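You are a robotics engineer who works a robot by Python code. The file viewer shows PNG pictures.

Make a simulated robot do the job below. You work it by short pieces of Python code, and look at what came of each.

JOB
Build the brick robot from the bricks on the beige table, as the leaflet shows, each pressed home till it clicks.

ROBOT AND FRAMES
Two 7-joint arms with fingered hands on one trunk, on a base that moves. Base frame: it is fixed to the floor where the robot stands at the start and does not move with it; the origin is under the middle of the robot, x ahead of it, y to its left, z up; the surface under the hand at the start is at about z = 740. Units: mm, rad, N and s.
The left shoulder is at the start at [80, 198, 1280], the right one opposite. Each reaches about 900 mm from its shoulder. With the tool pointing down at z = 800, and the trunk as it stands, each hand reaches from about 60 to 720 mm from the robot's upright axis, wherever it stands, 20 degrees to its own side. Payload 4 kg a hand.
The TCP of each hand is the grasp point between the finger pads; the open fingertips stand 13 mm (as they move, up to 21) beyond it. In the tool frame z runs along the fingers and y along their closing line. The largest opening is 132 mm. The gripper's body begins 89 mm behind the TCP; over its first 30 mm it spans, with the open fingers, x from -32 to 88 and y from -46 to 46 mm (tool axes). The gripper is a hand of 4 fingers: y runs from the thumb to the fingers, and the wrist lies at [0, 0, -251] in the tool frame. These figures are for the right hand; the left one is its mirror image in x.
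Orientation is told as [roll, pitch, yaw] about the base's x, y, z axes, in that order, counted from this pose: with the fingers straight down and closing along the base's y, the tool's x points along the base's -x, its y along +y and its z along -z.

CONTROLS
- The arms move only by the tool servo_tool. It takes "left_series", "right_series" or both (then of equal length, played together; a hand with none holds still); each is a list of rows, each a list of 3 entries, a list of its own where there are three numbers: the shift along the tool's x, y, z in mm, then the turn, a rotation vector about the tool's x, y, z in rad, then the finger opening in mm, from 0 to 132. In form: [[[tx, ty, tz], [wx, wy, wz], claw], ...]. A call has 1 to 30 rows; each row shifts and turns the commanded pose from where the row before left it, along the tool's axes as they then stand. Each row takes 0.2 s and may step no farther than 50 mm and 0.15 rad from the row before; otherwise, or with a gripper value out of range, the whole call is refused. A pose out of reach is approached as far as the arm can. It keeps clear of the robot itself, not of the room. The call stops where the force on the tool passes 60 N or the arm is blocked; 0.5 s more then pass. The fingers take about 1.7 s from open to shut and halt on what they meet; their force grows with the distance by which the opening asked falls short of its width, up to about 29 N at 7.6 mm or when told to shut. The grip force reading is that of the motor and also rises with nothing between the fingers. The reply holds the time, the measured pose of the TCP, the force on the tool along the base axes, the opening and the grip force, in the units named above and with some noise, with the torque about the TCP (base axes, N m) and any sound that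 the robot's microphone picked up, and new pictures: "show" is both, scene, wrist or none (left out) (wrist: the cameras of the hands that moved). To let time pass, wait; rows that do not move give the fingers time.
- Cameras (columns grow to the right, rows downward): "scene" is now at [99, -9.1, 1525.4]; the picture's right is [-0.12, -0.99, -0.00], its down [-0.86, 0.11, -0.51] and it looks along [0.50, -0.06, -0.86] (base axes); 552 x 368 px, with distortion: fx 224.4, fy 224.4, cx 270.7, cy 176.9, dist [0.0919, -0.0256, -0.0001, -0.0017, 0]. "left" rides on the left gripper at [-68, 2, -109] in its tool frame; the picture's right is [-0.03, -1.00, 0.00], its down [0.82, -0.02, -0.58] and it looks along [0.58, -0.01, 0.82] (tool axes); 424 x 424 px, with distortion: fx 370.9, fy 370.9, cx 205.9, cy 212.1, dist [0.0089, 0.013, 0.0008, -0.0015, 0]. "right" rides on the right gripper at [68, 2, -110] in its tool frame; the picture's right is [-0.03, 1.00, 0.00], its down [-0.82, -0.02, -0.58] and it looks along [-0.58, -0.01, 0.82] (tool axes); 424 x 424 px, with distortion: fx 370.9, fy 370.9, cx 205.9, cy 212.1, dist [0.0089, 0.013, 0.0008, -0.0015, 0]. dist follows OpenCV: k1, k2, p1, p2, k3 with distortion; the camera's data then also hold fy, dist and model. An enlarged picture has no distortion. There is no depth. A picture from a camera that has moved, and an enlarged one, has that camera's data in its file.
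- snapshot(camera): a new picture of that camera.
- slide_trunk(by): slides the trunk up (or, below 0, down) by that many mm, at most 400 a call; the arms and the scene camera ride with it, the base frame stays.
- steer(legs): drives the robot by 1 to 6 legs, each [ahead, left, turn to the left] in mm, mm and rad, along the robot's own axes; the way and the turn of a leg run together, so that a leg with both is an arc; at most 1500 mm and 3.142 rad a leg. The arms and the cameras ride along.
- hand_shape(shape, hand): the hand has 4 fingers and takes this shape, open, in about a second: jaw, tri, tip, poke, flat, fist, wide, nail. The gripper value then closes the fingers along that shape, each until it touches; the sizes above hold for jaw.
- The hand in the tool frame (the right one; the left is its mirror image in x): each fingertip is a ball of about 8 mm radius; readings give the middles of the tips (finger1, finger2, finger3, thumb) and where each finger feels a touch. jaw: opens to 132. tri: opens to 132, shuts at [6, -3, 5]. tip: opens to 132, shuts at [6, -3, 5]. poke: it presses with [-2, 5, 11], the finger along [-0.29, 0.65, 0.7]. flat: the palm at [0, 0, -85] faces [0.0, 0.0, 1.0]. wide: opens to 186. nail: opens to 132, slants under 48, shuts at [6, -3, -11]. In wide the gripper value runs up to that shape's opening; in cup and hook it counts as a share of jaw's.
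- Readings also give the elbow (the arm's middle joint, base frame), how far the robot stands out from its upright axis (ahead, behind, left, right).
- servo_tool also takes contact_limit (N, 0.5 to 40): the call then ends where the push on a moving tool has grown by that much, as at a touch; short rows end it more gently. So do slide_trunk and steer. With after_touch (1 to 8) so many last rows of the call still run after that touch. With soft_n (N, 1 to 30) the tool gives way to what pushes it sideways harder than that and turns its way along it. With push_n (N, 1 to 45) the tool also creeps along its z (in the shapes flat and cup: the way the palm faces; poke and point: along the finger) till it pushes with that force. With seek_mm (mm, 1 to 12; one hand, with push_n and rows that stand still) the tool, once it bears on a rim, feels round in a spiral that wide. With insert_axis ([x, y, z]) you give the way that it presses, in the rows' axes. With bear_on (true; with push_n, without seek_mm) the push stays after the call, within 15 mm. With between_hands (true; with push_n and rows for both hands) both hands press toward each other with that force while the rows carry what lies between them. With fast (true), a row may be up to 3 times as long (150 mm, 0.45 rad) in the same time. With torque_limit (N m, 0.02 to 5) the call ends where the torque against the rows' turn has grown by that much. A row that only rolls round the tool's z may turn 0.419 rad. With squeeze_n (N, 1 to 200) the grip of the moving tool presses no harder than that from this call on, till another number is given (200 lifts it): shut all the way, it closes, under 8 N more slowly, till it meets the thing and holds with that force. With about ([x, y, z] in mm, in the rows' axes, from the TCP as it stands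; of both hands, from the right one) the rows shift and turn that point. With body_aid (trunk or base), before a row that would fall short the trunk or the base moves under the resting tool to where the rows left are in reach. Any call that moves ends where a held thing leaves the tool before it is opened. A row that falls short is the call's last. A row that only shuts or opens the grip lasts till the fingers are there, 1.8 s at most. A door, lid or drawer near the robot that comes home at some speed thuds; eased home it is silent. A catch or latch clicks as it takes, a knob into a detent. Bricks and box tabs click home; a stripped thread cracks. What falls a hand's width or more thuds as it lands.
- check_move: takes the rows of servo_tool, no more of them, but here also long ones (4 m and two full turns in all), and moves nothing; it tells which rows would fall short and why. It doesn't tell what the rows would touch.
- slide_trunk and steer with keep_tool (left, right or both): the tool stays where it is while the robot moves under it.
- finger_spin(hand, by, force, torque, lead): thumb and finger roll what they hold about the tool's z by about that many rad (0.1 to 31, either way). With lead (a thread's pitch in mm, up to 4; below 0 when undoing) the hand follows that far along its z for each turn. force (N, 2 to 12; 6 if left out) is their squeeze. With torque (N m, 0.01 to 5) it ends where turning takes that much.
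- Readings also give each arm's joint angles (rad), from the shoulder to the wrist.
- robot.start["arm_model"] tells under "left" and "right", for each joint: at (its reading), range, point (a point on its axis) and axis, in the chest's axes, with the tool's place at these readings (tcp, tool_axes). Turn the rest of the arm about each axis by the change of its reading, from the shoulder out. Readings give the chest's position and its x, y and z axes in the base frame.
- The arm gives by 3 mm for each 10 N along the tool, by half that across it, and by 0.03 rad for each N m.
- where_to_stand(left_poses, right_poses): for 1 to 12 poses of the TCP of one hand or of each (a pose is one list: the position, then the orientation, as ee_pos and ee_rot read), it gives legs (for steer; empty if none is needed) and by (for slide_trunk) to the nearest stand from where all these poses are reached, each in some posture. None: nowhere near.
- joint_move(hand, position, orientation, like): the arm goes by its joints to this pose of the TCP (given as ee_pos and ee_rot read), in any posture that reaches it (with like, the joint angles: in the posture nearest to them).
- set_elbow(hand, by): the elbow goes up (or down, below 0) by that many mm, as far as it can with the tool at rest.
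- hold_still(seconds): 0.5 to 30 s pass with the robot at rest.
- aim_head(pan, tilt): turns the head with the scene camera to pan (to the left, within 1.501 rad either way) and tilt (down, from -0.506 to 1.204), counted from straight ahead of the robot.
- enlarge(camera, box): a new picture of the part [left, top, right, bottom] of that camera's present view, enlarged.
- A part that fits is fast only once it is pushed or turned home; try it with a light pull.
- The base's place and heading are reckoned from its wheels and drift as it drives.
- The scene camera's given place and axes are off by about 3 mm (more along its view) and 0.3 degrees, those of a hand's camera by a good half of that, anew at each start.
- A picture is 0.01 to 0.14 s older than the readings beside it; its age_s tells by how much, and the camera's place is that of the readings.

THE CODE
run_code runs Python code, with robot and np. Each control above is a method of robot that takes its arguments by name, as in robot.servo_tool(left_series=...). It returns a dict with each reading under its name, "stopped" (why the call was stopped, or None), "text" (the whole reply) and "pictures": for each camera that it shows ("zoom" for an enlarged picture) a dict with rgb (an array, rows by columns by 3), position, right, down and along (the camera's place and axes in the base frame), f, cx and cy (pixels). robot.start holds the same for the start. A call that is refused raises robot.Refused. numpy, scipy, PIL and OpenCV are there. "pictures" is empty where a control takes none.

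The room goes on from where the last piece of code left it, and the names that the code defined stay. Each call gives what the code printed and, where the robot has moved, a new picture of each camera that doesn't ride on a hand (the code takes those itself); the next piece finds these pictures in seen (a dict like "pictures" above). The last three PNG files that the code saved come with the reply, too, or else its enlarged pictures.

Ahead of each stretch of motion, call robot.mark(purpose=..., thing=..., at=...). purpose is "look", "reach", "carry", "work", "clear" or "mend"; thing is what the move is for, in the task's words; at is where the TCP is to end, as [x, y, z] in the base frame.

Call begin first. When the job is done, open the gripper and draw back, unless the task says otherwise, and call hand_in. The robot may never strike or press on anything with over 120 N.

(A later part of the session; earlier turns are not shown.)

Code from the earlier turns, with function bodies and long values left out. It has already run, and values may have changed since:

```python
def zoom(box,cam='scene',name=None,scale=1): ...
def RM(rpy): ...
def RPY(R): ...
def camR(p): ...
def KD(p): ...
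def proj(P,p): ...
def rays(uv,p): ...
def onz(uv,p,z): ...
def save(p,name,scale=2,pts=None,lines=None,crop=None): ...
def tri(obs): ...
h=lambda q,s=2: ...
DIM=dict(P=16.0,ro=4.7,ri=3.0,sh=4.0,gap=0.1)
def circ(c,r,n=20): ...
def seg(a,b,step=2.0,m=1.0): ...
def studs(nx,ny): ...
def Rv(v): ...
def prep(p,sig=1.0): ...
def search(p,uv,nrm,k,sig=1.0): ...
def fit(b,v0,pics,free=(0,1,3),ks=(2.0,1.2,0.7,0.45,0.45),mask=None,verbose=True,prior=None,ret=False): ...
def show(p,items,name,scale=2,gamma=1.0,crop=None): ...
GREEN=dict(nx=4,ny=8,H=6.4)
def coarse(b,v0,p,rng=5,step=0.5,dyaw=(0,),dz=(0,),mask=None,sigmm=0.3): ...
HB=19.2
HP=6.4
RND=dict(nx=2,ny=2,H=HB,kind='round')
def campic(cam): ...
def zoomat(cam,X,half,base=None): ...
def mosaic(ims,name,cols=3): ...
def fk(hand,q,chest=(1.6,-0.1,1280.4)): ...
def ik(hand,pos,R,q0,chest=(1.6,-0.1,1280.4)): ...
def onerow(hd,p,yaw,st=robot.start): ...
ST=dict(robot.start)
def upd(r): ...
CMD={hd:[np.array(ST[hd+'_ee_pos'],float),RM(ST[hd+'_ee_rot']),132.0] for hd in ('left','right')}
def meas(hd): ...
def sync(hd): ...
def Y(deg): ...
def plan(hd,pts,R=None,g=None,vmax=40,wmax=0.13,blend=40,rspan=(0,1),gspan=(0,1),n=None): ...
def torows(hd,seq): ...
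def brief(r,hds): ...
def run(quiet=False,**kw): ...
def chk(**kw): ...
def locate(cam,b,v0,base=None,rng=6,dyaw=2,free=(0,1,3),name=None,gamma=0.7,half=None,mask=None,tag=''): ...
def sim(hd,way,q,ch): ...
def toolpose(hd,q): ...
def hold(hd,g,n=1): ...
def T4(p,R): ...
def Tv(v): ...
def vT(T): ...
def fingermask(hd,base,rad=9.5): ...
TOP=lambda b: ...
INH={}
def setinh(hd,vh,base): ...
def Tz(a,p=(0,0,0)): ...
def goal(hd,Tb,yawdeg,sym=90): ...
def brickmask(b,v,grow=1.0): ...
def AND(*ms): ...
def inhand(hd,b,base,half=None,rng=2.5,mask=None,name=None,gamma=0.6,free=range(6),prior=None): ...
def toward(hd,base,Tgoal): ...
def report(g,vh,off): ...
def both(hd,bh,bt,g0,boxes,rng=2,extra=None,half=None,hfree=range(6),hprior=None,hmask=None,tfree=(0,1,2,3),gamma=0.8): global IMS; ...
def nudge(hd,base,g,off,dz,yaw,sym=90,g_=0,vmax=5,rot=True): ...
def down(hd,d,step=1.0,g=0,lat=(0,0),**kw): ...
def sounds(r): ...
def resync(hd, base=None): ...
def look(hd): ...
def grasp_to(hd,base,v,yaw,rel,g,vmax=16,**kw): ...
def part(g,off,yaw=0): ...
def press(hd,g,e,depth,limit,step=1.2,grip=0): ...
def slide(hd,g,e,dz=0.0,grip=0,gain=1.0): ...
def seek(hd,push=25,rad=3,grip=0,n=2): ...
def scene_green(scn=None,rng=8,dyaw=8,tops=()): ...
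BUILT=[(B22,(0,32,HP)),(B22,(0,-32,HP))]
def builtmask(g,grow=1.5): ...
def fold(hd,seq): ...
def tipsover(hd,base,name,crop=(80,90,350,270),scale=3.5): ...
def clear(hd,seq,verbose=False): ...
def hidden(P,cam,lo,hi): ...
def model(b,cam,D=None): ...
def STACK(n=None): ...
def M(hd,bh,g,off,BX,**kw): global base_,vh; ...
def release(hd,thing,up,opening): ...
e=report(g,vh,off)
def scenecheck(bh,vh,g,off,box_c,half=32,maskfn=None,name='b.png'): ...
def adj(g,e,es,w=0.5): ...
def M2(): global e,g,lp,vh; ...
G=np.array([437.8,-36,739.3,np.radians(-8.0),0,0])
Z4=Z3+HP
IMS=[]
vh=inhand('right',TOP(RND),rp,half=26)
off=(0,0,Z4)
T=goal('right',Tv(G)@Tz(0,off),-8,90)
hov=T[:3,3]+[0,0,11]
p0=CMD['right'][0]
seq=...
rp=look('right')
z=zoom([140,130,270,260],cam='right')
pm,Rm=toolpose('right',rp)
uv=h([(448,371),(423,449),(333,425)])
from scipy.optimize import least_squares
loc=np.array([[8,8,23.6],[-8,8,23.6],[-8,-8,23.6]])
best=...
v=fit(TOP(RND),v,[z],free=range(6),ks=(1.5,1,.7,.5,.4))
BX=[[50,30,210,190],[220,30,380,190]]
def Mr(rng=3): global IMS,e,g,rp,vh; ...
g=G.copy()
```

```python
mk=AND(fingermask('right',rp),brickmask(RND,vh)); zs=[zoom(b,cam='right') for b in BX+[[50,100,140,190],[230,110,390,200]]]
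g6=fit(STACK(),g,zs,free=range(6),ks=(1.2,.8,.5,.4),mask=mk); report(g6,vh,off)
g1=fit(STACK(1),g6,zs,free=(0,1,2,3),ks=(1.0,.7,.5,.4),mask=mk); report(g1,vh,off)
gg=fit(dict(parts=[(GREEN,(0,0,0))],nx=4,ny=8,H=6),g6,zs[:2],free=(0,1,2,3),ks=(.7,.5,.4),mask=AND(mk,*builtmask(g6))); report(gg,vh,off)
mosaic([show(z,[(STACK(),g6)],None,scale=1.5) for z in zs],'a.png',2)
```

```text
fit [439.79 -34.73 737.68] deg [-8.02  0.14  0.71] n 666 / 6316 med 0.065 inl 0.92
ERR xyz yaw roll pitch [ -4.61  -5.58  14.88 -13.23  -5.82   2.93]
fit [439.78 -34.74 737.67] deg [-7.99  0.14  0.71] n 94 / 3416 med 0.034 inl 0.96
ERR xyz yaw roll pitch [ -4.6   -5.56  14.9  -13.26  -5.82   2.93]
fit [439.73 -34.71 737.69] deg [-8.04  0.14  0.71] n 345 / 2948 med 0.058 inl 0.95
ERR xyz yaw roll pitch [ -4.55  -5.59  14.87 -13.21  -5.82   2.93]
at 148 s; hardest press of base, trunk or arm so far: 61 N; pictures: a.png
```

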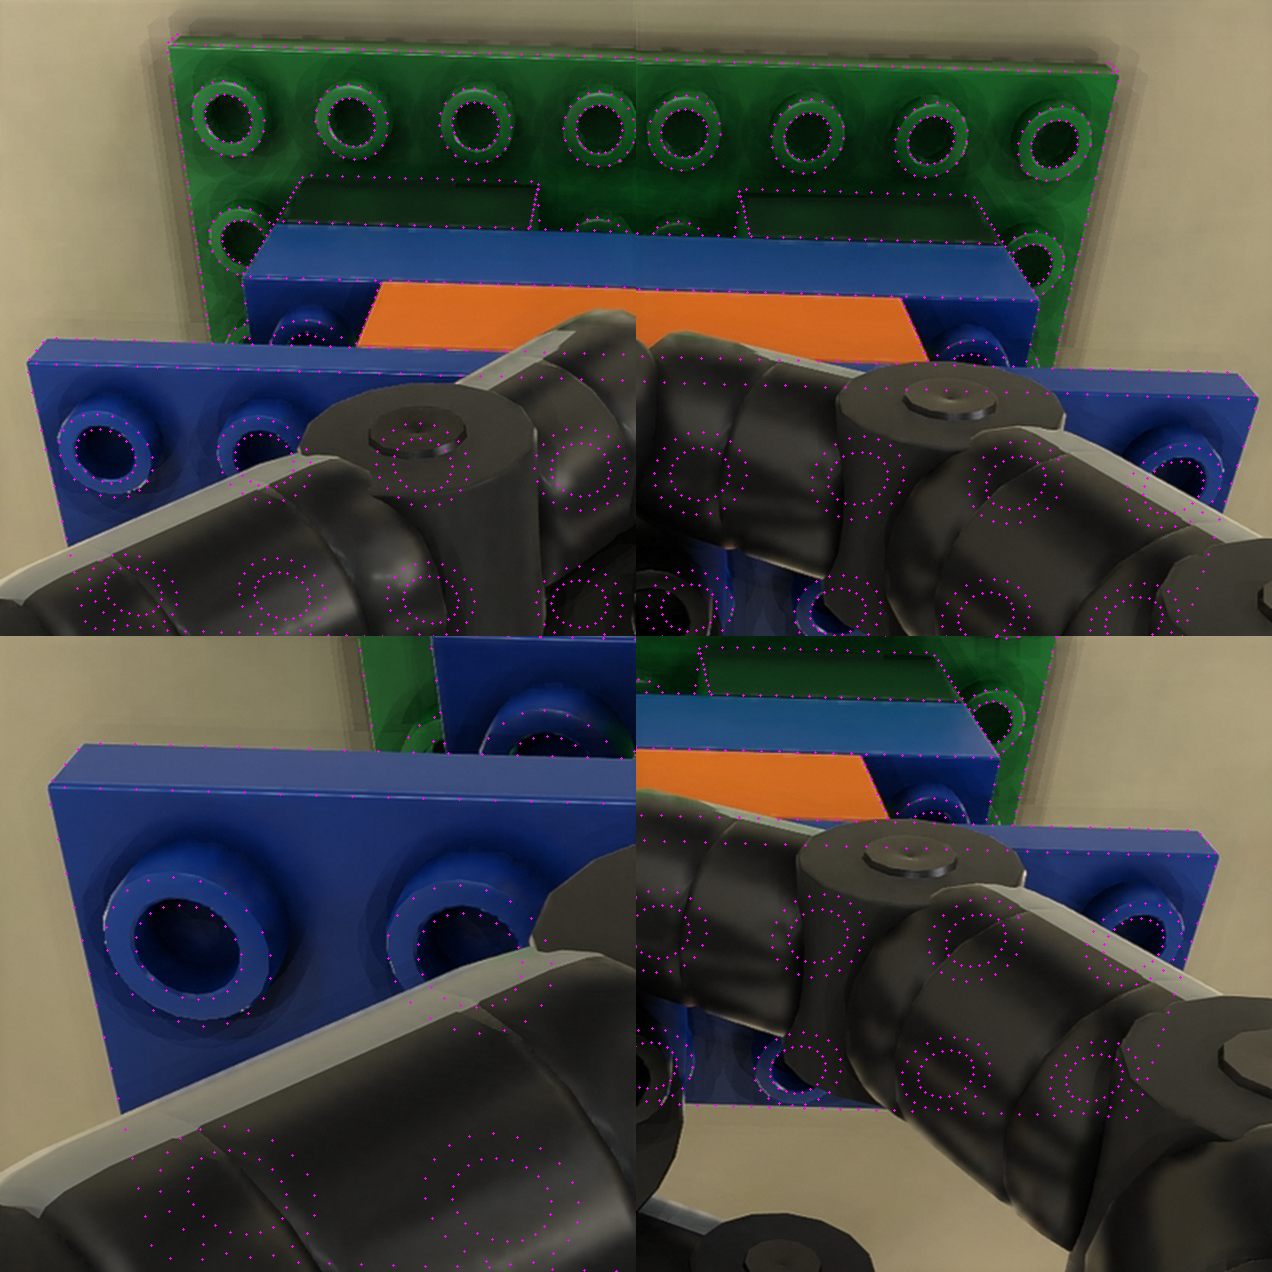

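```python
D0=dict(DIM)
for sh in (3.6,4.0,4.4):
    for gap in (0.1,0.25,0.4):
        DIM.update(sh=sh,gap=gap)
        w,obs=fit(STACK(),g6,zs,free=range(6),ks=(.8,.6,.6),mask=mk,verbose=False,ret=True)
        rr=np.concatenate([((proj(P@Rv(w).T+w[:3],p)-q)*n).sum(1)/s_ for p,P,q,n,gg_,s_,lab,_ in obs])
        print(sh,gap,len(rr),'%.3f'%np.mean(np.minimum(abs(rr),.4)),np.degrees(w[3:]),end=' '); report(w,vh,off)
DIM.update(D0)
```

```text
3.6 0.1 797 0.116 [-7.97  0.24  0.47] ERR xyz yaw roll pitch [ -4.5   -5.5   14.67 -13.27  -5.66   2.72]
3.6 0.25 859 0.106 [-8.02  0.09  0.3 ] ERR xyz yaw roll pitch [ -4.09  -5.66  14.2  -13.23  -5.77   2.51]
3.6 0.4 850 0.105 [-8.03 -0.04  0.1 ] ERR xyz yaw roll pitch [ -3.72  -5.83  13.86 -13.22  -5.85   2.29]
4.0 0.1 807 0.126 [-8.07  0.04  0.59] ERR xyz yaw roll pitch [ -4.62  -5.68  14.87 -13.19  -5.88   2.79]
4.0 0.25 861 0.100 [-8.03  0.11  0.42] ERR xyz yaw roll pitch [ -4.25  -5.62  14.51 -13.22  -5.77   2.64]
4.0 0.4 858 0.089 [-8.    0.13  0.27] ERR xyz yaw roll pitch [ -3.95  -5.59  14.26 -13.25  -5.72   2.5 ]
4.4 0.1 779 0.128 [-8.03  0.12  0.78] ERR xyz yaw roll pitch [ -4.73  -5.6   14.97 -13.23  -5.85   2.99]
4.4 0.25 848 0.106 [-8.04  0.09  0.53] ERR xyz yaw roll pitch [ -4.36  -5.63  14.68 -13.21  -5.82   2.75]
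4.4 0.4 863 0.090 [-8.02  0.13  0.36] ERR xyz yaw roll pitch [ -4.03  -5.58  14.4  -13.23  -5.75   2.58]
at 148 s; hardest press of base, trunk or arm so far: 61 N; pictures: none, as the robot has not moved
```

```python
zh=zoomat('right',vh[:3]+[0,0,19],24,rp)
def score(hs=1.0):
    S=dict(parts=[({**b,'H':b['H']*hs},(o[0],o[1],o[2]*hs)) for b,o in [(GREEN,(0,0,0))]+BUILT],nx=4,ny=8,H=40)
    w,obs=fit(S,g6,zs,free=range(6),ks=(.8,.6,.6),mask=mk,verbose=False,ret=True)
    rr=np.concatenate([((proj(P@Rv(w).T+w[:3],p)-q)*n).sum(1)/s_ for p,P,q,n,gg_,s_,lab,_ in obs])
    return np.mean(np.minimum(abs(rr),.4)),w
DIM.update(sh=4.2,gap=0.4)
for k,vals in (('gap',(0.3,0.35,0.4,0.45,0.5,0.6)),('sh',(3.9,4.1,4.3,4.5)),('ro',(4.5,4.6,4.7)),('ri',(2.85,2.95,3.05))):
    res=[]
    for x in vals: DIM[k]=x; res.append(score()[0])
    DIM[k]=vals[int(np.argmin(res))]; print(k,vals,np.round(np.array(res)*1000),DIM[k])
for hs in (0.98,0.99,1.0,1.01,1.02):
    s_,w=score(hs); print(hs,round(s_*1000),w[:3],np.degrees(w[3:]))
```

```text
gap (0.3, 0.35, 0.4, 0.45, 0.5, 0.6) [ 92.  90.  89.  91.  97. 114.] 0.4
sh (3.9, 4.1, 4.3, 4.5) [93. 88. 90. 95.] 4.1
ro (4.5, 4.6, 4.7) [107.  92.  92.] 4.6
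ri (2.85, 2.95, 3.05) [ 98.  92. 101.] 2.95
0.98 100 [439.67 -34.72 738.3 ] [-8.06 -0.05  0.8 ]
0.99 98 [439.7  -34.73 738.37] [-8.08 -0.11  0.52]
1.0 92 [439.76 -34.73 738.29] [-8.01  0.13  0.3 ]
1.01 91 [439.82 -34.74 738.22] [-8.06 -0.02  0.07]
1.02 89 [439.86 -34.75 738.21] [-8.03  0.07 -0.15]
at 148 s; hardest press of base, trunk or arm so far: 61 N; pictures: 500_zoom.png
```

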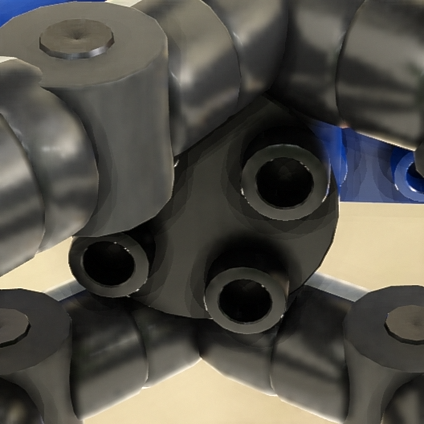

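```python
DIM.update(gap=0.35,sh=4.2,ro=4.63,ri=2.95)
def Mx(hd,bh,BX,rng=3,half=24,hfree=range(6),hprior=None,hmask=None,top=True,gamma=0.6,extra=()):
    global base_,vh,g,e,IMS
    base_=look(hd); IMS=[]
    vh=inhand(hd,TOP(bh) if top else bh,base_,half=half,gamma=gamma,free=hfree,prior=hprior,mask=hmask(base_) if hmask else None)
    mk=AND(fingermask(hd,base_),brickmask(bh,vh),*extra); zs=[zoom(b,cam=hd) for b in BX]
    g=np.r_[g[:4],0,0]
    g=coarse(STACK(),g,base_,rng=rng,step=0.4,dz=(-1,0,1),mask=mk)
    g=fit(STACK(),g,zs,free=(0,1,2,3),ks=(1.2,.9),mask=mk,verbose=False); print('stack',end=' ')
    g=fit(STACK(),g,zs,free=range(6),ks=(.9,.7,.5,.45),mask=mk,prior={4:0.004,5:0.004})
    for z in zs[:2]: IMS.append(show(z,[(STACK(),g)],None,scale=1.3))
    mosaic(IMS,'a.png'); e=report(g,vh,off)
BX=[[50,30,210,190],[220,30,380,190],[40,90,150,200],[240,100,400,260]]
Mx('right',RND,BX)
r=nudge('right',base_,g,off,8.0,5,sym=90,vmax=4); print(r['right_fingertips'])
Mx('right',RND,BX,rng=4); save(base_,'b.png',1.6)
```

```text
held fit [434.86 -39.76 823.85] deg [158.89  -6.     1.78] n 292 / 420 med 0.041 inl 0.96
   in tool [-0.51 -1.2  15.43]
stack fit [439.77 -34.73 738.16] deg [-8.    0.18  0.37] n 723 / 6304 med 0.055 inl 0.93
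ERR xyz yaw roll pitch [ -4.73  -5.39  15.28 -13.11  -5.91   2.18]
right t 149.1 pos [439.9, -29.7, 834.7] rot [-5.84  2.75  7.91] F [-0.3, -0.6, -0.4] M [-0.01, -0.01, -0.02] w 3.3 gf 20.7 | cmd-meas [ 1.4  -1.86 -2.54]
   >> None ['right_touch: [-, [-15.0, -0.8, 5.8], [-14.8, -6.5, 6.0], -]', "right joints allow a turn about the tool's z of: [1.745, -4.538]", 'hardest press of base, trunk or arm so far: 61 N', 'stops so far: 4']
[[18.0, 7.3, 3.8], [-18.1, 0.6, 2.1], [-18.4, -10.1, 4.4], [20.9, -1.4, 1.3]]
held fit [440.02 -33.9  819.68] deg [172.28  -0.16  -0.63] n 279 / 420 med 0.042 inl 0.99
   in tool [-0.05 -1.19 15.08]
stack fit [439.54 -34.36 739.86] deg [-8.08  0.03  0.22] n 776 / 6184 med 0.047 inl 0.95
ERR xyz yaw roll pitch [ 0.1   0.56  9.42  0.36 -0.13 -0.41]
at 149 s; hardest press of base, trunk or arm so far: 61 N; pictures: scene, a.png, b.png
```

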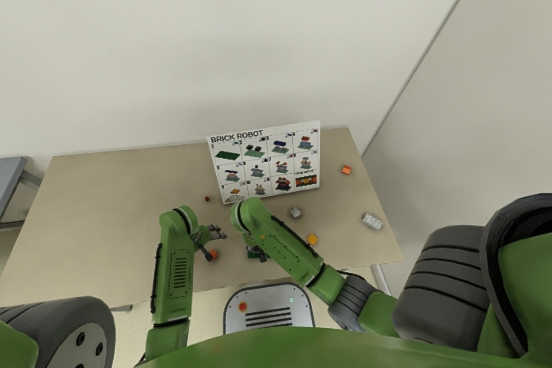

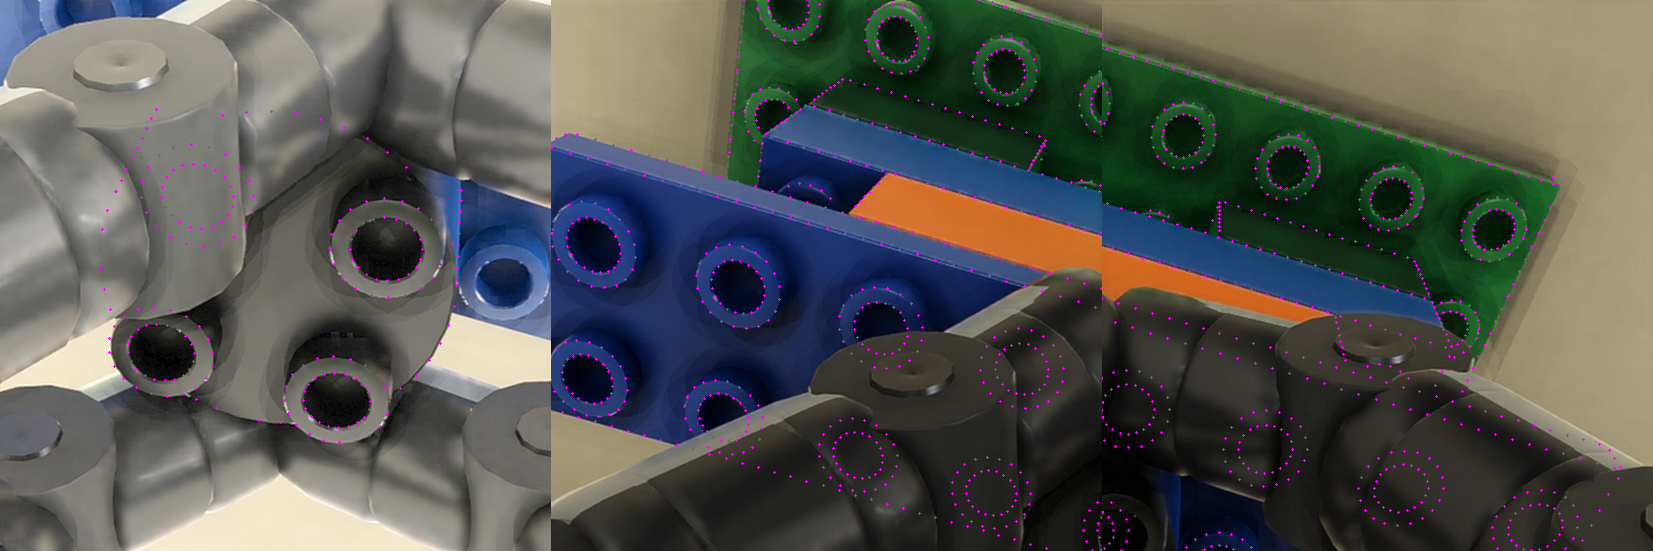

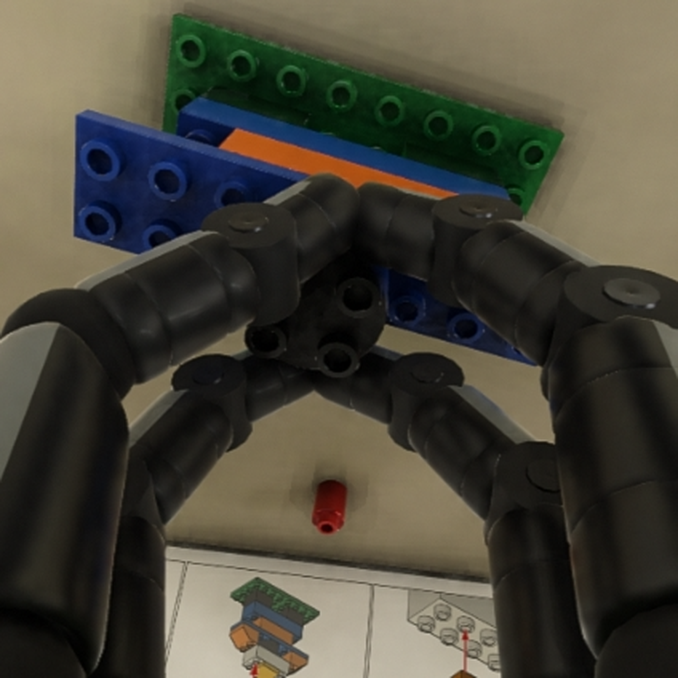

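```python
zs2=[zoomat('right',vh[:3]+[0,0,23],20,base_) for i in range(3)]
fm=fingermask('right',base_,rad=8)
near=lambda P,uv,pic: np.hypot(*(uv-proj((Tv(vh)@[-8,8,23.4,1])[:3],pic)[0]).T)>0
for gp in (0.0,0.15,0.35):
    DIM['gap']=gp; w,obs=fit(TOP(RND),vh,zs2,free=range(6),ks=(.6,.5,.4),ret=True); report(g,w,off)
DIM['gap']=0.35
w=fit({**RND,'body':False},vh,zs2,free=(0,1,2,3),ks=(.6,.5,.4)); report(g,w,off)
w=fit({**RND,'body':False,'outer':False},vh,zs2,free=(0,1,2,3),ks=(.6,.5,.4)); report(g,w,off)
```

```text
fit [441.12 -34.14 818.64] deg [171.94   0.23   0.53] n 402 / 639 med 0.036 inl 0.95
ERR xyz yaw roll pitch [1.24 0.47 8.38 0.02 0.25 0.76]
fit [440.88 -34.03 818.86] deg [172.06   0.01   0.24] n 420 / 630 med 0.030 inl 0.94
ERR xyz yaw roll pitch [0.97 0.54 8.6  0.14 0.03 0.46]
fit [440.5  -33.86 819.24] deg [172.23  -0.35  -0.14] n 437 / 630 med 0.033 inl 0.99
ERR xyz yaw roll pitch [ 0.58  0.66  8.99  0.31 -0.32  0.08]
fit [440.06 -33.88 819.63] deg [172.25  -0.16  -0.63] n 341 / 480 med 0.032 inl 0.99
ERR xyz yaw roll pitch [ 0.14  0.58  9.37  0.33 -0.13 -0.41]
fit [440.   -33.89 819.7 ] deg [172.25  -0.16  -0.63] n 183 / 240 med 0.035 inl 0.98
ERR xyz yaw roll pitch [ 0.09  0.56  9.44  0.33 -0.13 -0.41]
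at 149 s; hardest press of base, trunk or arm so far: 61 N; pictures: 517_zoom.png, 518_zoom.png, 519_zoom.png
```

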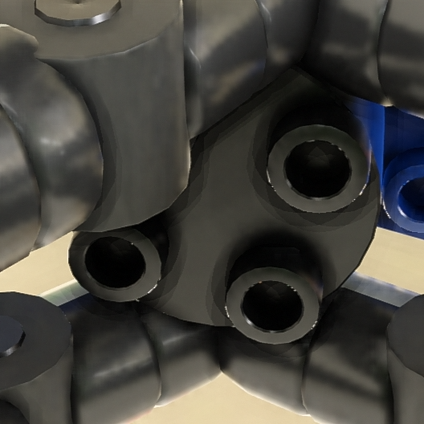

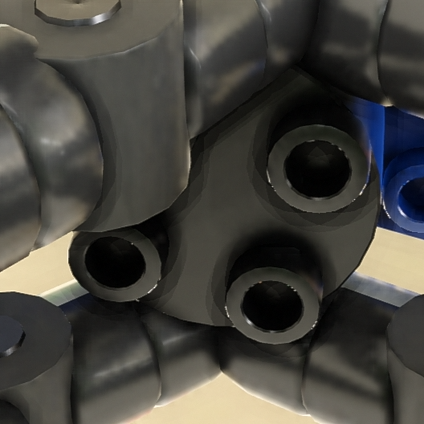

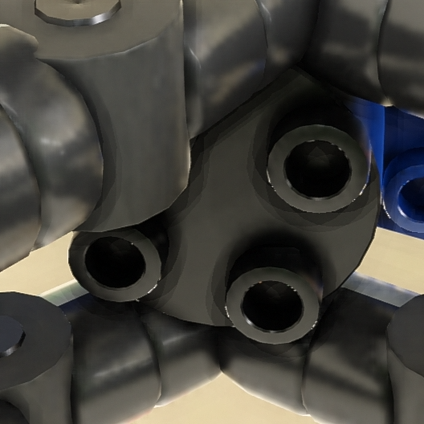

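```python
robot.mark(purpose='work',thing='black round 2x2 brick',at=(np.array(ST['right_ee_pos'])-[0,0,9]).tolist())
lat=-(Rv(g)@[0.55,0.58,0])[:2]
r=down('right',8.0,step=1.3,lat=lat,contact_limit=10); print(r['right_fingertips'])
Mx('right',RND,BX,rng=3)
```

```text
right t 150.8 pos [440.0, -31.2, 828.9] rot [-5.61  2.64  7.79] F [-1.0, 0.9, 4.4] M [0.0, -0.02, 0.01] w 3.3 gf 29.5 | cmd-meas [ 0.67 -0.86 -4.74]
   >> None ['right_touch: [-, [-14.6, -2.2, 5.0], [-14.2, -6.8, 6.6], -]', "right joints allow a turn about the tool's z of: [1.745, -4.538]", 'hardest press of base, trunk or arm so far: 61 N', 'stops so far: 4']
[[18.2, 7.4, 2.8], [-18.1, 0.6, 2.1], [-18.4, -10.1, 4.4], [20.9, -1.4, 1.3]]
held fit [439.08 -34.43 813.13] deg [171.98  -0.31  -0.37] n 281 / 420 med 0.036 inl 0.98
   in tool [-0.36 -1.22 15.24]
stack fit [439.09 -34.52 739.45] deg [-7.99 -0.01  0.21] n 779 / 6228 med 0.045 inl 0.96
ERR xyz yaw roll pitch [-0.29  0.07  3.27 -0.03 -0.32 -0.16]
at 151 s; hardest press of base, trunk or arm so far: 61 N; pictures: scene, a.png
```

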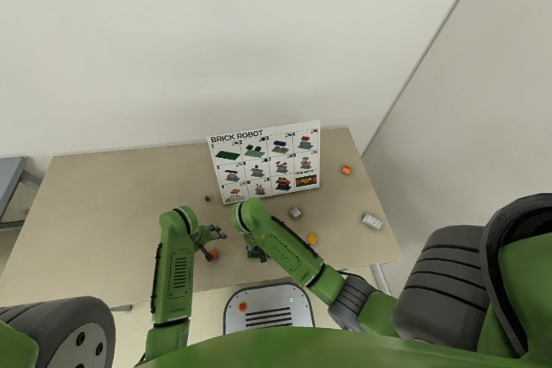

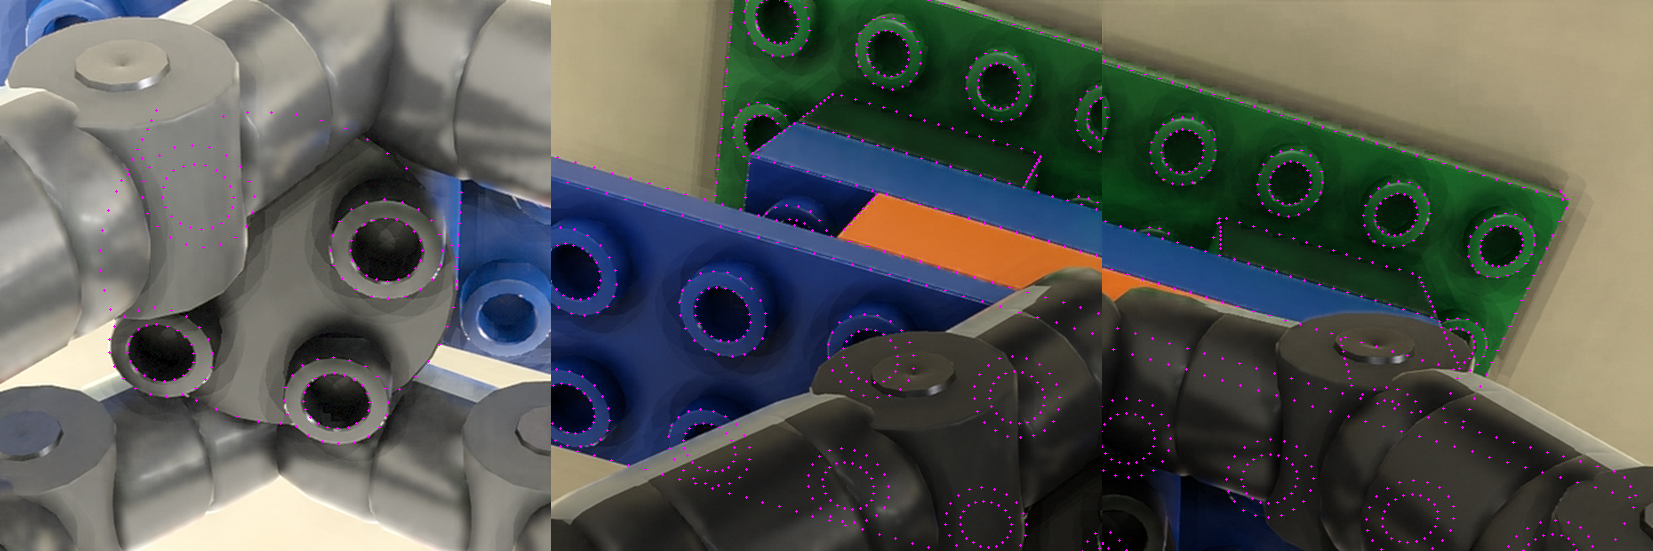

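```python
r=down('right',10,step=1.2,contact_limit=28); print(r['right_fingertips'])
Mx('right',RND,BX,rng=3)
```

```text
right t 152.9 pos [441.2, -31.2, 824.6] rot [-5.56  2.46  7.85] F [-3.6, -3.7, 17.9] M [-0.1, -0.07, 0.09] w 3.6 gf 28.9 | cmd-meas [ -0.53  -0.86 -10.44]
   >> None ['right_touch: [-, -, [-15.1, -7.4, 6.7], -]', "right joints allow a turn about the tool's z of: [1.571, -4.538]", 'heard: click', 'hardest press of base, trunk or arm so far: 61 N', 'stops so far: 4']
[[18.2, 7.4, 2.8], [-17.8, 0.1, 1.6], [-18.4, -10.1, 4.4], [20.7, -0.9, 0.8]]
held fit [439.36 -33.94 810.77] deg [171.63  -0.14  -0.55] n 284 / 420 med 0.039 inl 0.96
   in tool [-0.02 -2.03 14.33]
stack fit [439.26 -33.93 740.1 ] deg [-8.01  0.08  0.33] n 856 / 6216 med 0.047 inl 0.95
ERR xyz yaw roll pitch [-0.31  0.1   0.27 -0.36 -0.06 -0.22]
at 153 s; hardest press of base, trunk or arm so far: 61 N; pictures: scene, a.png
```

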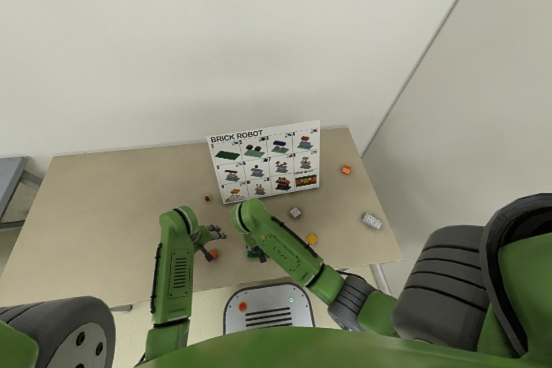

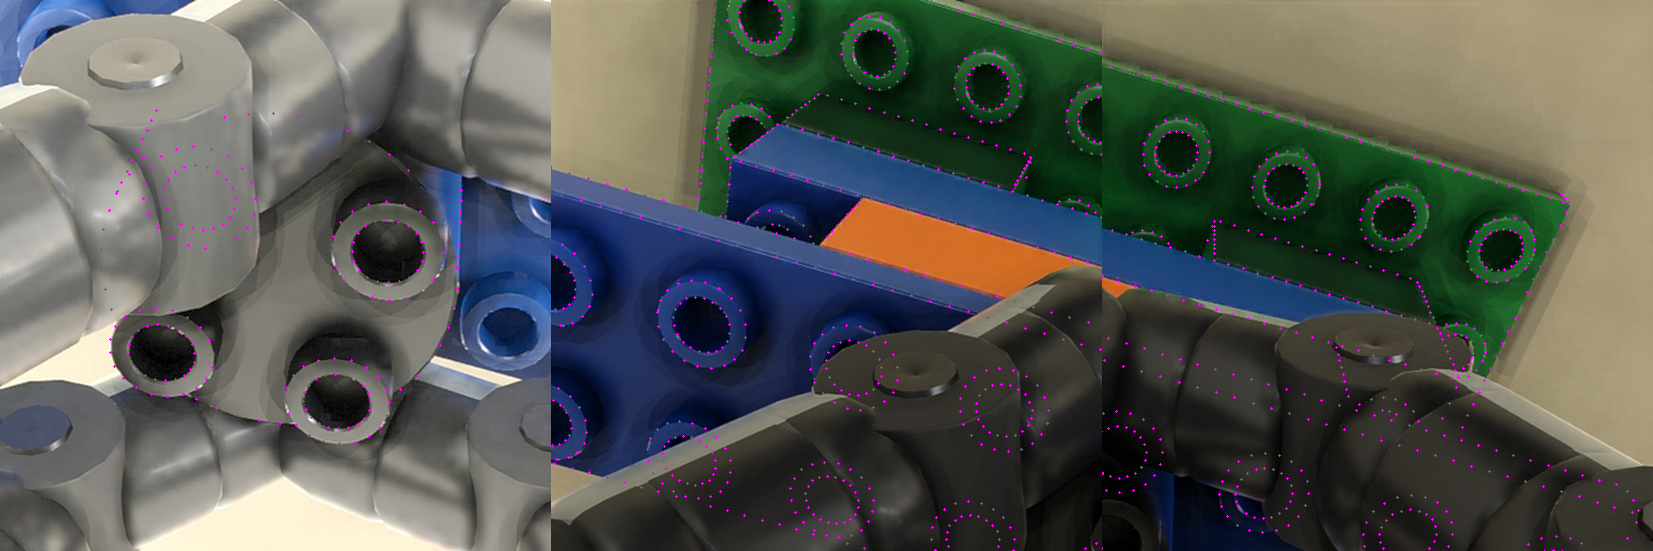

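```python
G=np.array([438.5,-35.5,739.3,np.radians(-8.0),0,0]); BUILT.append((RND,(0,0,Z4))); Z5=Z4+HB
scn=campic('scene'); z=zoom([350,220,440,310]); save(z,'a.png',1.5)
print(onz([(378,270),(388,292),(395,262)],scn,0))
d=rays([(420,18),(372,118)],scn); print(scn['position'],d)
tr=np.array([743.5,-443,880.])+14*np.array([np.cos(np.radians(145)),np.sin(np.radians(145)),0])
CMD0=list(CMD['right']); p=CMD['right'][0].copy()
sr=plan('right',[p+[0,0,55],[530,-150,885],[600,-370,885],tr],Y(145),48,vmax=38,blend=50,rspan=(.12,.95),gspan=(.1,.5)); clear('right',sr); chk(right=sr); print(len(sr))
```

```text
[[ 389.76 -763.08    0.  ]
 [ 261.96 -775.34    0.  ]
 [ 425.84 -892.84    0.  ]]
[ 233.5  -28.5 1627.2] [[ 0.73 -0.56 -0.38]
 [ 0.6  -0.47 -0.65]]
right trunk margin 41 fold 404 ik err 0 q end [ 0.4   0.6   0.48  0.4   2.59  1.78 -1.91]
check: every row is in reach
24
at 153 s; hardest press of base, trunk or arm so far: 61 N; pictures: scene, a.png
```

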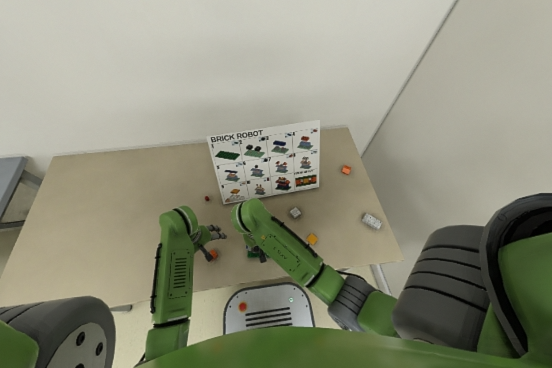

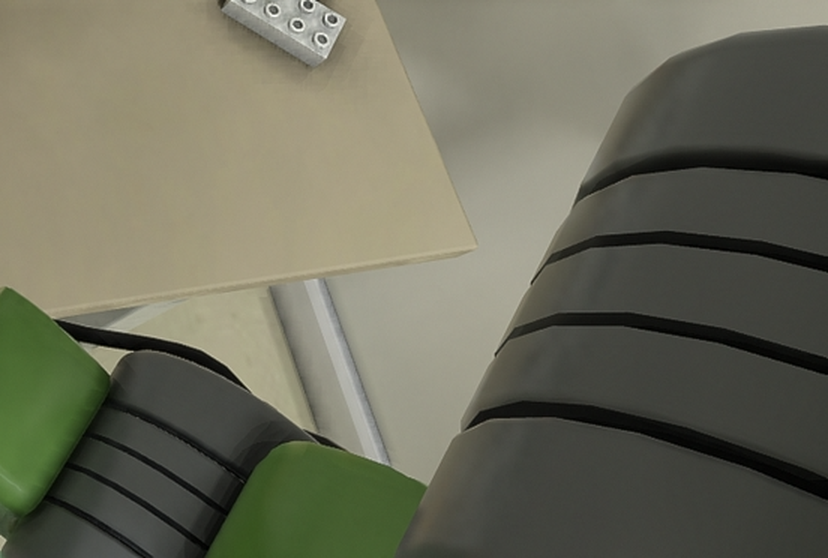

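```python
robot.mark(purpose='clear',thing='black round 2x2 brick',at=(np.array(ST['right_ee_pos'])+[0,0,50]).tolist())
p,R,_=CMD['right']
r=run(right=[(p+[0,0,3],R,0),(p+[0,0,5.5],R,0),(p+[0,0,6.5],R,9),(p+[0,0,8],R,16),(p+[0,0,10],R,22),(p+[0,0,13],R,26),(p+[0,0,20],R,30)]); print(r['right_fingertips'])
rp=look('right'); save(rp,'b.png',1.6)
```

```text
right t 154.8 pos [441.8, -29.1, 837.6] rot [-5.61  2.75  7.85] F [0.5, -0.8, -1.4] M [0.05, -0.03, 0.04] w 37.8 gf 21.5 | cmd-meas [-1.13 -2.96 -3.44]
   >> None ['right_touch: [-, -, [-13.4, -22.5, 9.6], [16.1, -30.2, 4.6]]', "right joints allow a turn about the tool's z of: [1.745, -4.538]", 'hardest press of base, trunk or arm so far: 61 N', 'stops so far: 4']
[[17.4, 21.7, 4.3], [-17.6, 21.2, 5.0], [-18.2, -21.7, 3.8], [18.8, -31.6, 5.1]]
at 155 s; hardest press of base, trunk or arm so far: 61 N; pictures: scene, b.png
```

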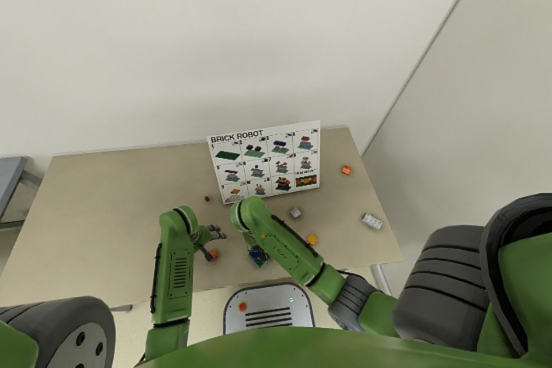

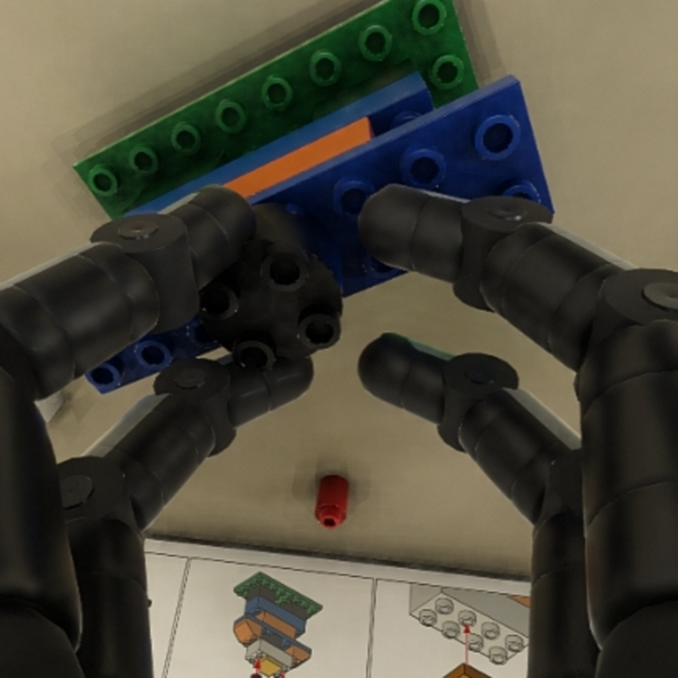

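```python
rp=look('right'); save(rp,'b.png',2)
scn=campic('scene'); z=zoomat('scene',G[:3]+[0,0,40],80,scn); save(z,'c.png',1.6)
lp=look('left'); save(lp,'a.png',1.5)
```

```text
at 157 s; hardest press of base, trunk or arm so far: 61 N; pictures: b.png, c.png, a.png
```

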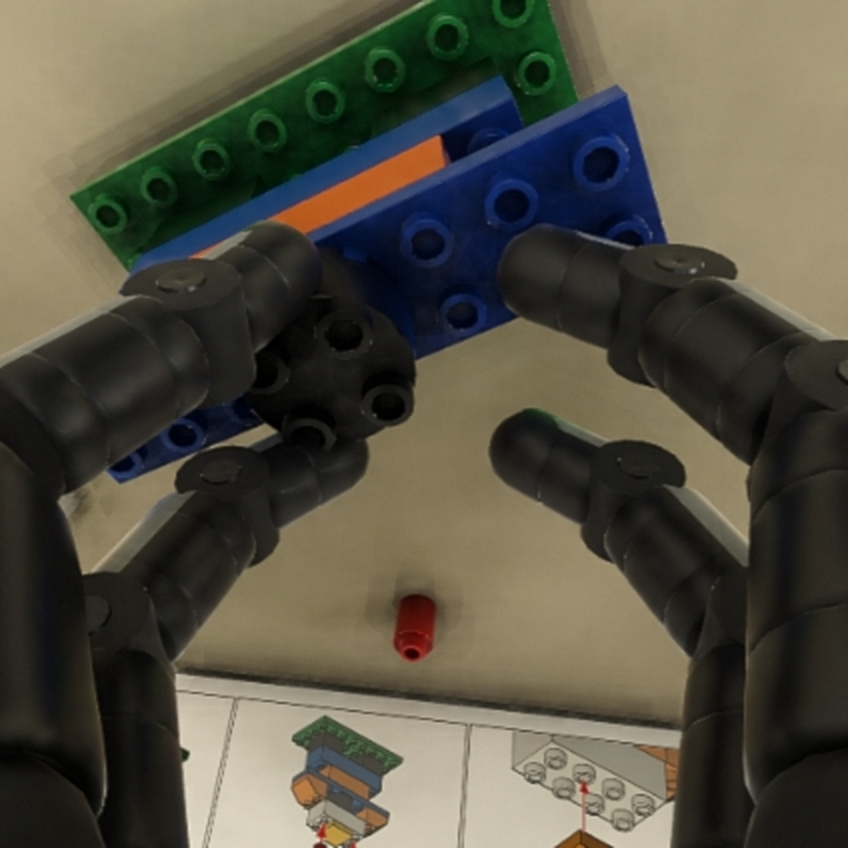

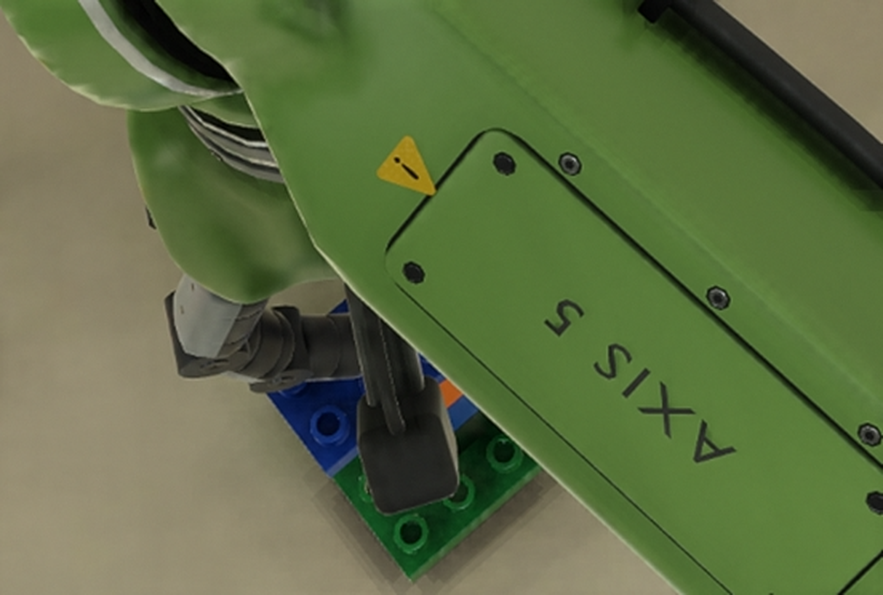

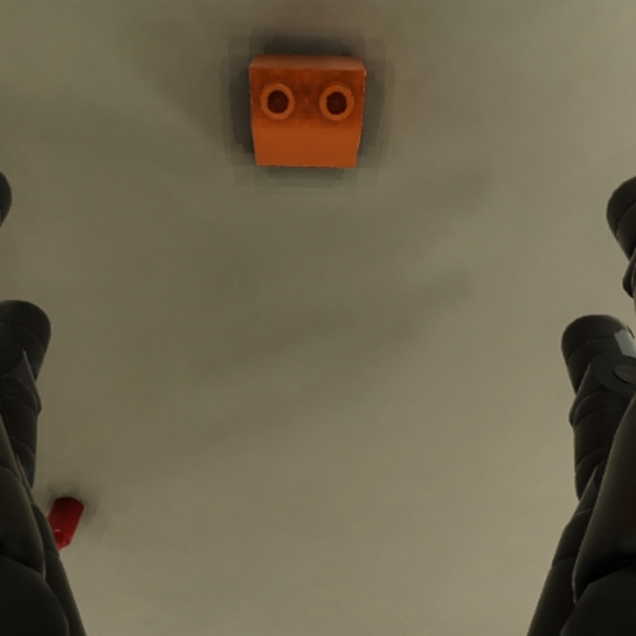

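```python
Lp=[(-24,-56+16*i,HP+4.2) for i in range(7)]+[(-8,56,Z4+4.2),(-8,40,Z4+4.2),(-8,24,Z4+4.2),(8,24,Z4+4.2),(8,-40,Z4+4.2),(-8,8,Z5+4.2),(8,8,Z5+4.2),(8,-8,Z5+4.2)]
uv=h([(107,214),(158,187),(210,159),(266,131),(324,101),(385,70),(447,37),(601,161),(511,202),(427,241),(463,312),(183,433),(345,332),(388,403),(309,436)])
Lp=np.array(Lp,float)
s=least_squares(lambda x:(proj(Lp@Rv(x).T+x[:3],rp)-uv).ravel(),[438,-45,745,np.radians(30),0,0]); g=s.x; print(g[:3],np.degrees(g[3:]),np.abs(s.fun).max())
mk=fingermask('right',rp); zs=[zoom(b,cam='right') for b in ([20,0,230,210],[150,0,350,200])]
g=fit(STACK(),g,zs,free=range(6),ks=(1.2,.8,.5),mask=mk); show(rp,[(STACK(),g)],'a.png',2.2)
pm,Rm=toolpose('right',rp); Ti=np.linalg.inv(T4(pm,Rm))@Tv(g)
for n,q in (('round bottom',(0,0,Z4)),('round top',(0,0,Z5))): print(n,(Ti@np.r_[q,1])[:3])
print('corners z',[(Tv(g)@[x,y,0,1])[2].round(1) for x in(-32,32) for y in(-64,64)])
print(pm,np.degrees(RPY(Rm)))
r=upd(robot.hold_still(seconds=0.5)); brief(r,['right']); print(r['right_fingertips'],r['right_mean force'])
print('tips in model frame',(np.linalg.inv(Ti)@np.c_[np.array(r['right_fingertips']),np.ones(4)].T).T[:,:3]-[0,0,Z4])
```

```text
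[435.95 -60.41 748.11] [31.41 -5.04  7.89] 0.5742291287024557
fit [436.39 -60.1  748.34] deg [31.47 -4.84  7.83] n 1066 / 3060 med 0.052 inl 0.94
round bottom [  0.89 -15.34  20.42]
round top [  0.08 -14.71   1.25]
corners z [np.float64(758.0), np.float64(747.4), np.float64(749.3), np.float64(738.6)]
[440.88 -32.66 836.56] [-5.71  2.79  7.85]
right t 157.2 pos [441.7, -29.0, 837.5] rot [-5.61  2.81  7.85] F [0.8, 0.1, -0.8] M [0.01, 0.02, -0.04] w 28.9 gf 0.1 | cmd-meas [-1.03 -3.06 -3.34]
   >> None ['right_touch: [-, -, [-14.5, -19.0, 7.4], [15.9, -22.3, 6.2]]', 'hardest press of base, trunk or arm so far: 61 N', 'stops so far: 4']
[[17.2, 21.0, 5.4], [-17.5, 22.0, 5.5], [-18.2, -19.8, 4.1], [19.7, -23.8, 5.9]] [-0.36, 0.15, -0.73]
tips in model frame [[ -0.99  39.63  15.49]
 [ 31.11  26.49  16.9 ]
 [ 14.78 -12.02  16.96]
 [-21.35  -0.3   13.43]]
at 157 s; hardest press of base, trunk or arm so far: 61 N; pictures: scene, a.png
```

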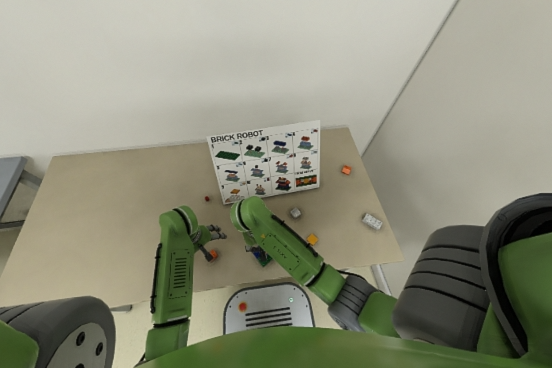

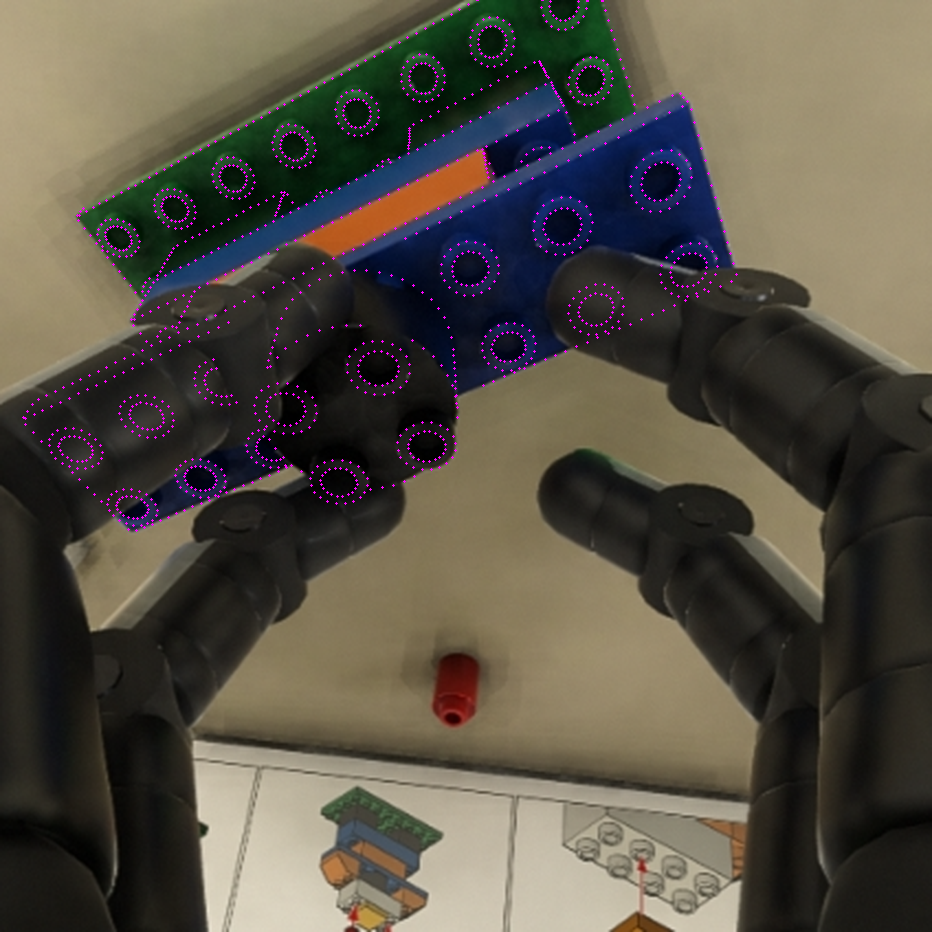

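```python
def Mm(g0,boxes=([0,0,212,212],[170,0,400,230]),rng=3):
    global rp,g,Ti
    rp=look('right'); mk=fingermask('right',rp); zs=[zoom(b,cam='right') for b in boxes]
    g=coarse(STACK(),g0,rp,rng=rng,step=0.5,dyaw=np.radians([-2,-1,0,1,2]),dz=(-1.5,0,1.5),mask=mk)
    g=fit(STACK(),g,zs,free=range(6),ks=(2.5,1.8,1.2,.8,.5),mask=mk); show(rp,[(STACK(),g)],'a.png',2.2)
    pm,Rm=toolpose('right',rp); Ti=np.linalg.inv(T4(pm,Rm))@Tv(g)
    print('corners z',np.array([(Tv(g)@[x,y,0,1])[2] for x in(-32,32) for y in(-64,64)]))
    print('tips in model frame',((np.linalg.inv(Ti)@np.c_[np.array(ST['right_fingertips']),np.ones(4)].T).T[:,:3]-[0,0,Z4]).round(1).tolist())
Mm(g)
INH['right']=Ti
Tg=Tv(np.array([436,-46,743.5,np.radians(-4),0,0]))@np.linalg.inv(Ti); pg,Rg=toward('right',rp,Tg); print(pg,np.degrees(RPY(Rg)))
p,R,_=CMD['right']
CMD0=list(CMD['right']); first=[(p+[0,0,2],R,30),(p+[0,0,4],R,30)]; CMD['right']=list(first[-1])
seq=first+plan('right',[pg],Rg,30,vmax=6,wmax=0.07); CMD['right']=CMD0
# lowest corner along the way
Toff=np.linalg.inv(T4(p,R))@T4(*toolpose('right',rp))
print([round(min((T4(a,b)@Toff@Ti@[x,y,0,1])[2] for x in(-32,32) for y in(-64,64)),1) for a,b,_ in seq])
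clear('right',seq)
robot.mark(purpose='mend',thing='the model (set it back straight)',at=pg.tolist())
if chk(right=seq):
    r=run(right=seq); print(r['right_fingertips'])
    Mm(vT(T4(*toolpose('right',look('right')))@Ti))
```

```text
fit [436.81 -60.17 748.34] deg [30.71 -4.99  7.56] n 921 / 3060 med 0.056 inl 0.91
corners z [758.07 747.04 749.65 738.62]
tips in model frame [[-1.5, 39.8, 15.5], [30.7, 27.1, 16.8], [14.9, -11.6, 16.9], [-21.4, -0.4, 13.5]]
[442.51 -32.14 832.39] [  1.78  -2.19 -26.96]
[np.float64(740.6), np.float64(742.6), np.float64(742.5), np.float64(742.4), np.float64(742.3), np.float64(742.3), np.float64(742.4), np.float64(742.5), np.float64(742.6), np.float64(742.8), np.float64(743.1), np.float64(743.3), np.float64(743.4)]
right trunk margin 84 fold 409 ik err 0 q end [-0.71 -0.44  0.49  1.7   2.39  2.12  2.02]
check: every row is in reach
right t 160.3 pos [442.1, -30.3, 834.8] rot [  1.95  -2.23 -27.16] F [-0.3, -0.6, -1.0] M [-0.01, -0.01, 0.01] w 28.9 gf 0.2 | cmd-meas [ 0.41 -1.84 -2.41]
   >> None ['right_touch: [-, -, [-14.3, -18.3, 7.1], [16.0, -21.6, 6.1]]', "right joints allow a turn about the tool's z of: [0.873, -5.236]", 'hardest press of base, trunk or arm so far: 61 N', 'stops so far: 4']
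[[18.2, 21.3, 4.2], [-17.4, 20.4, 5.1], [-18.2, -19.8, 4.1], [18.5, -23.1, 5.5]]
fit [433.74 -46.78 743.98] deg [-4.57 -1.49  1.19] n 917 / 3082 med 0.057 inl 0.93
corners z [746.3  742.98 744.98 741.66]
tips in model frame [[-3.1, 39.9, 17.9], [29.4, 25.3, 18.6], [14.7, -12.0, 17.1], [-20.3, -0.8, 13.7]]
at 160 s; hardest press of base, trunk or arm so far: 61 N; pictures: scene, a.png
```

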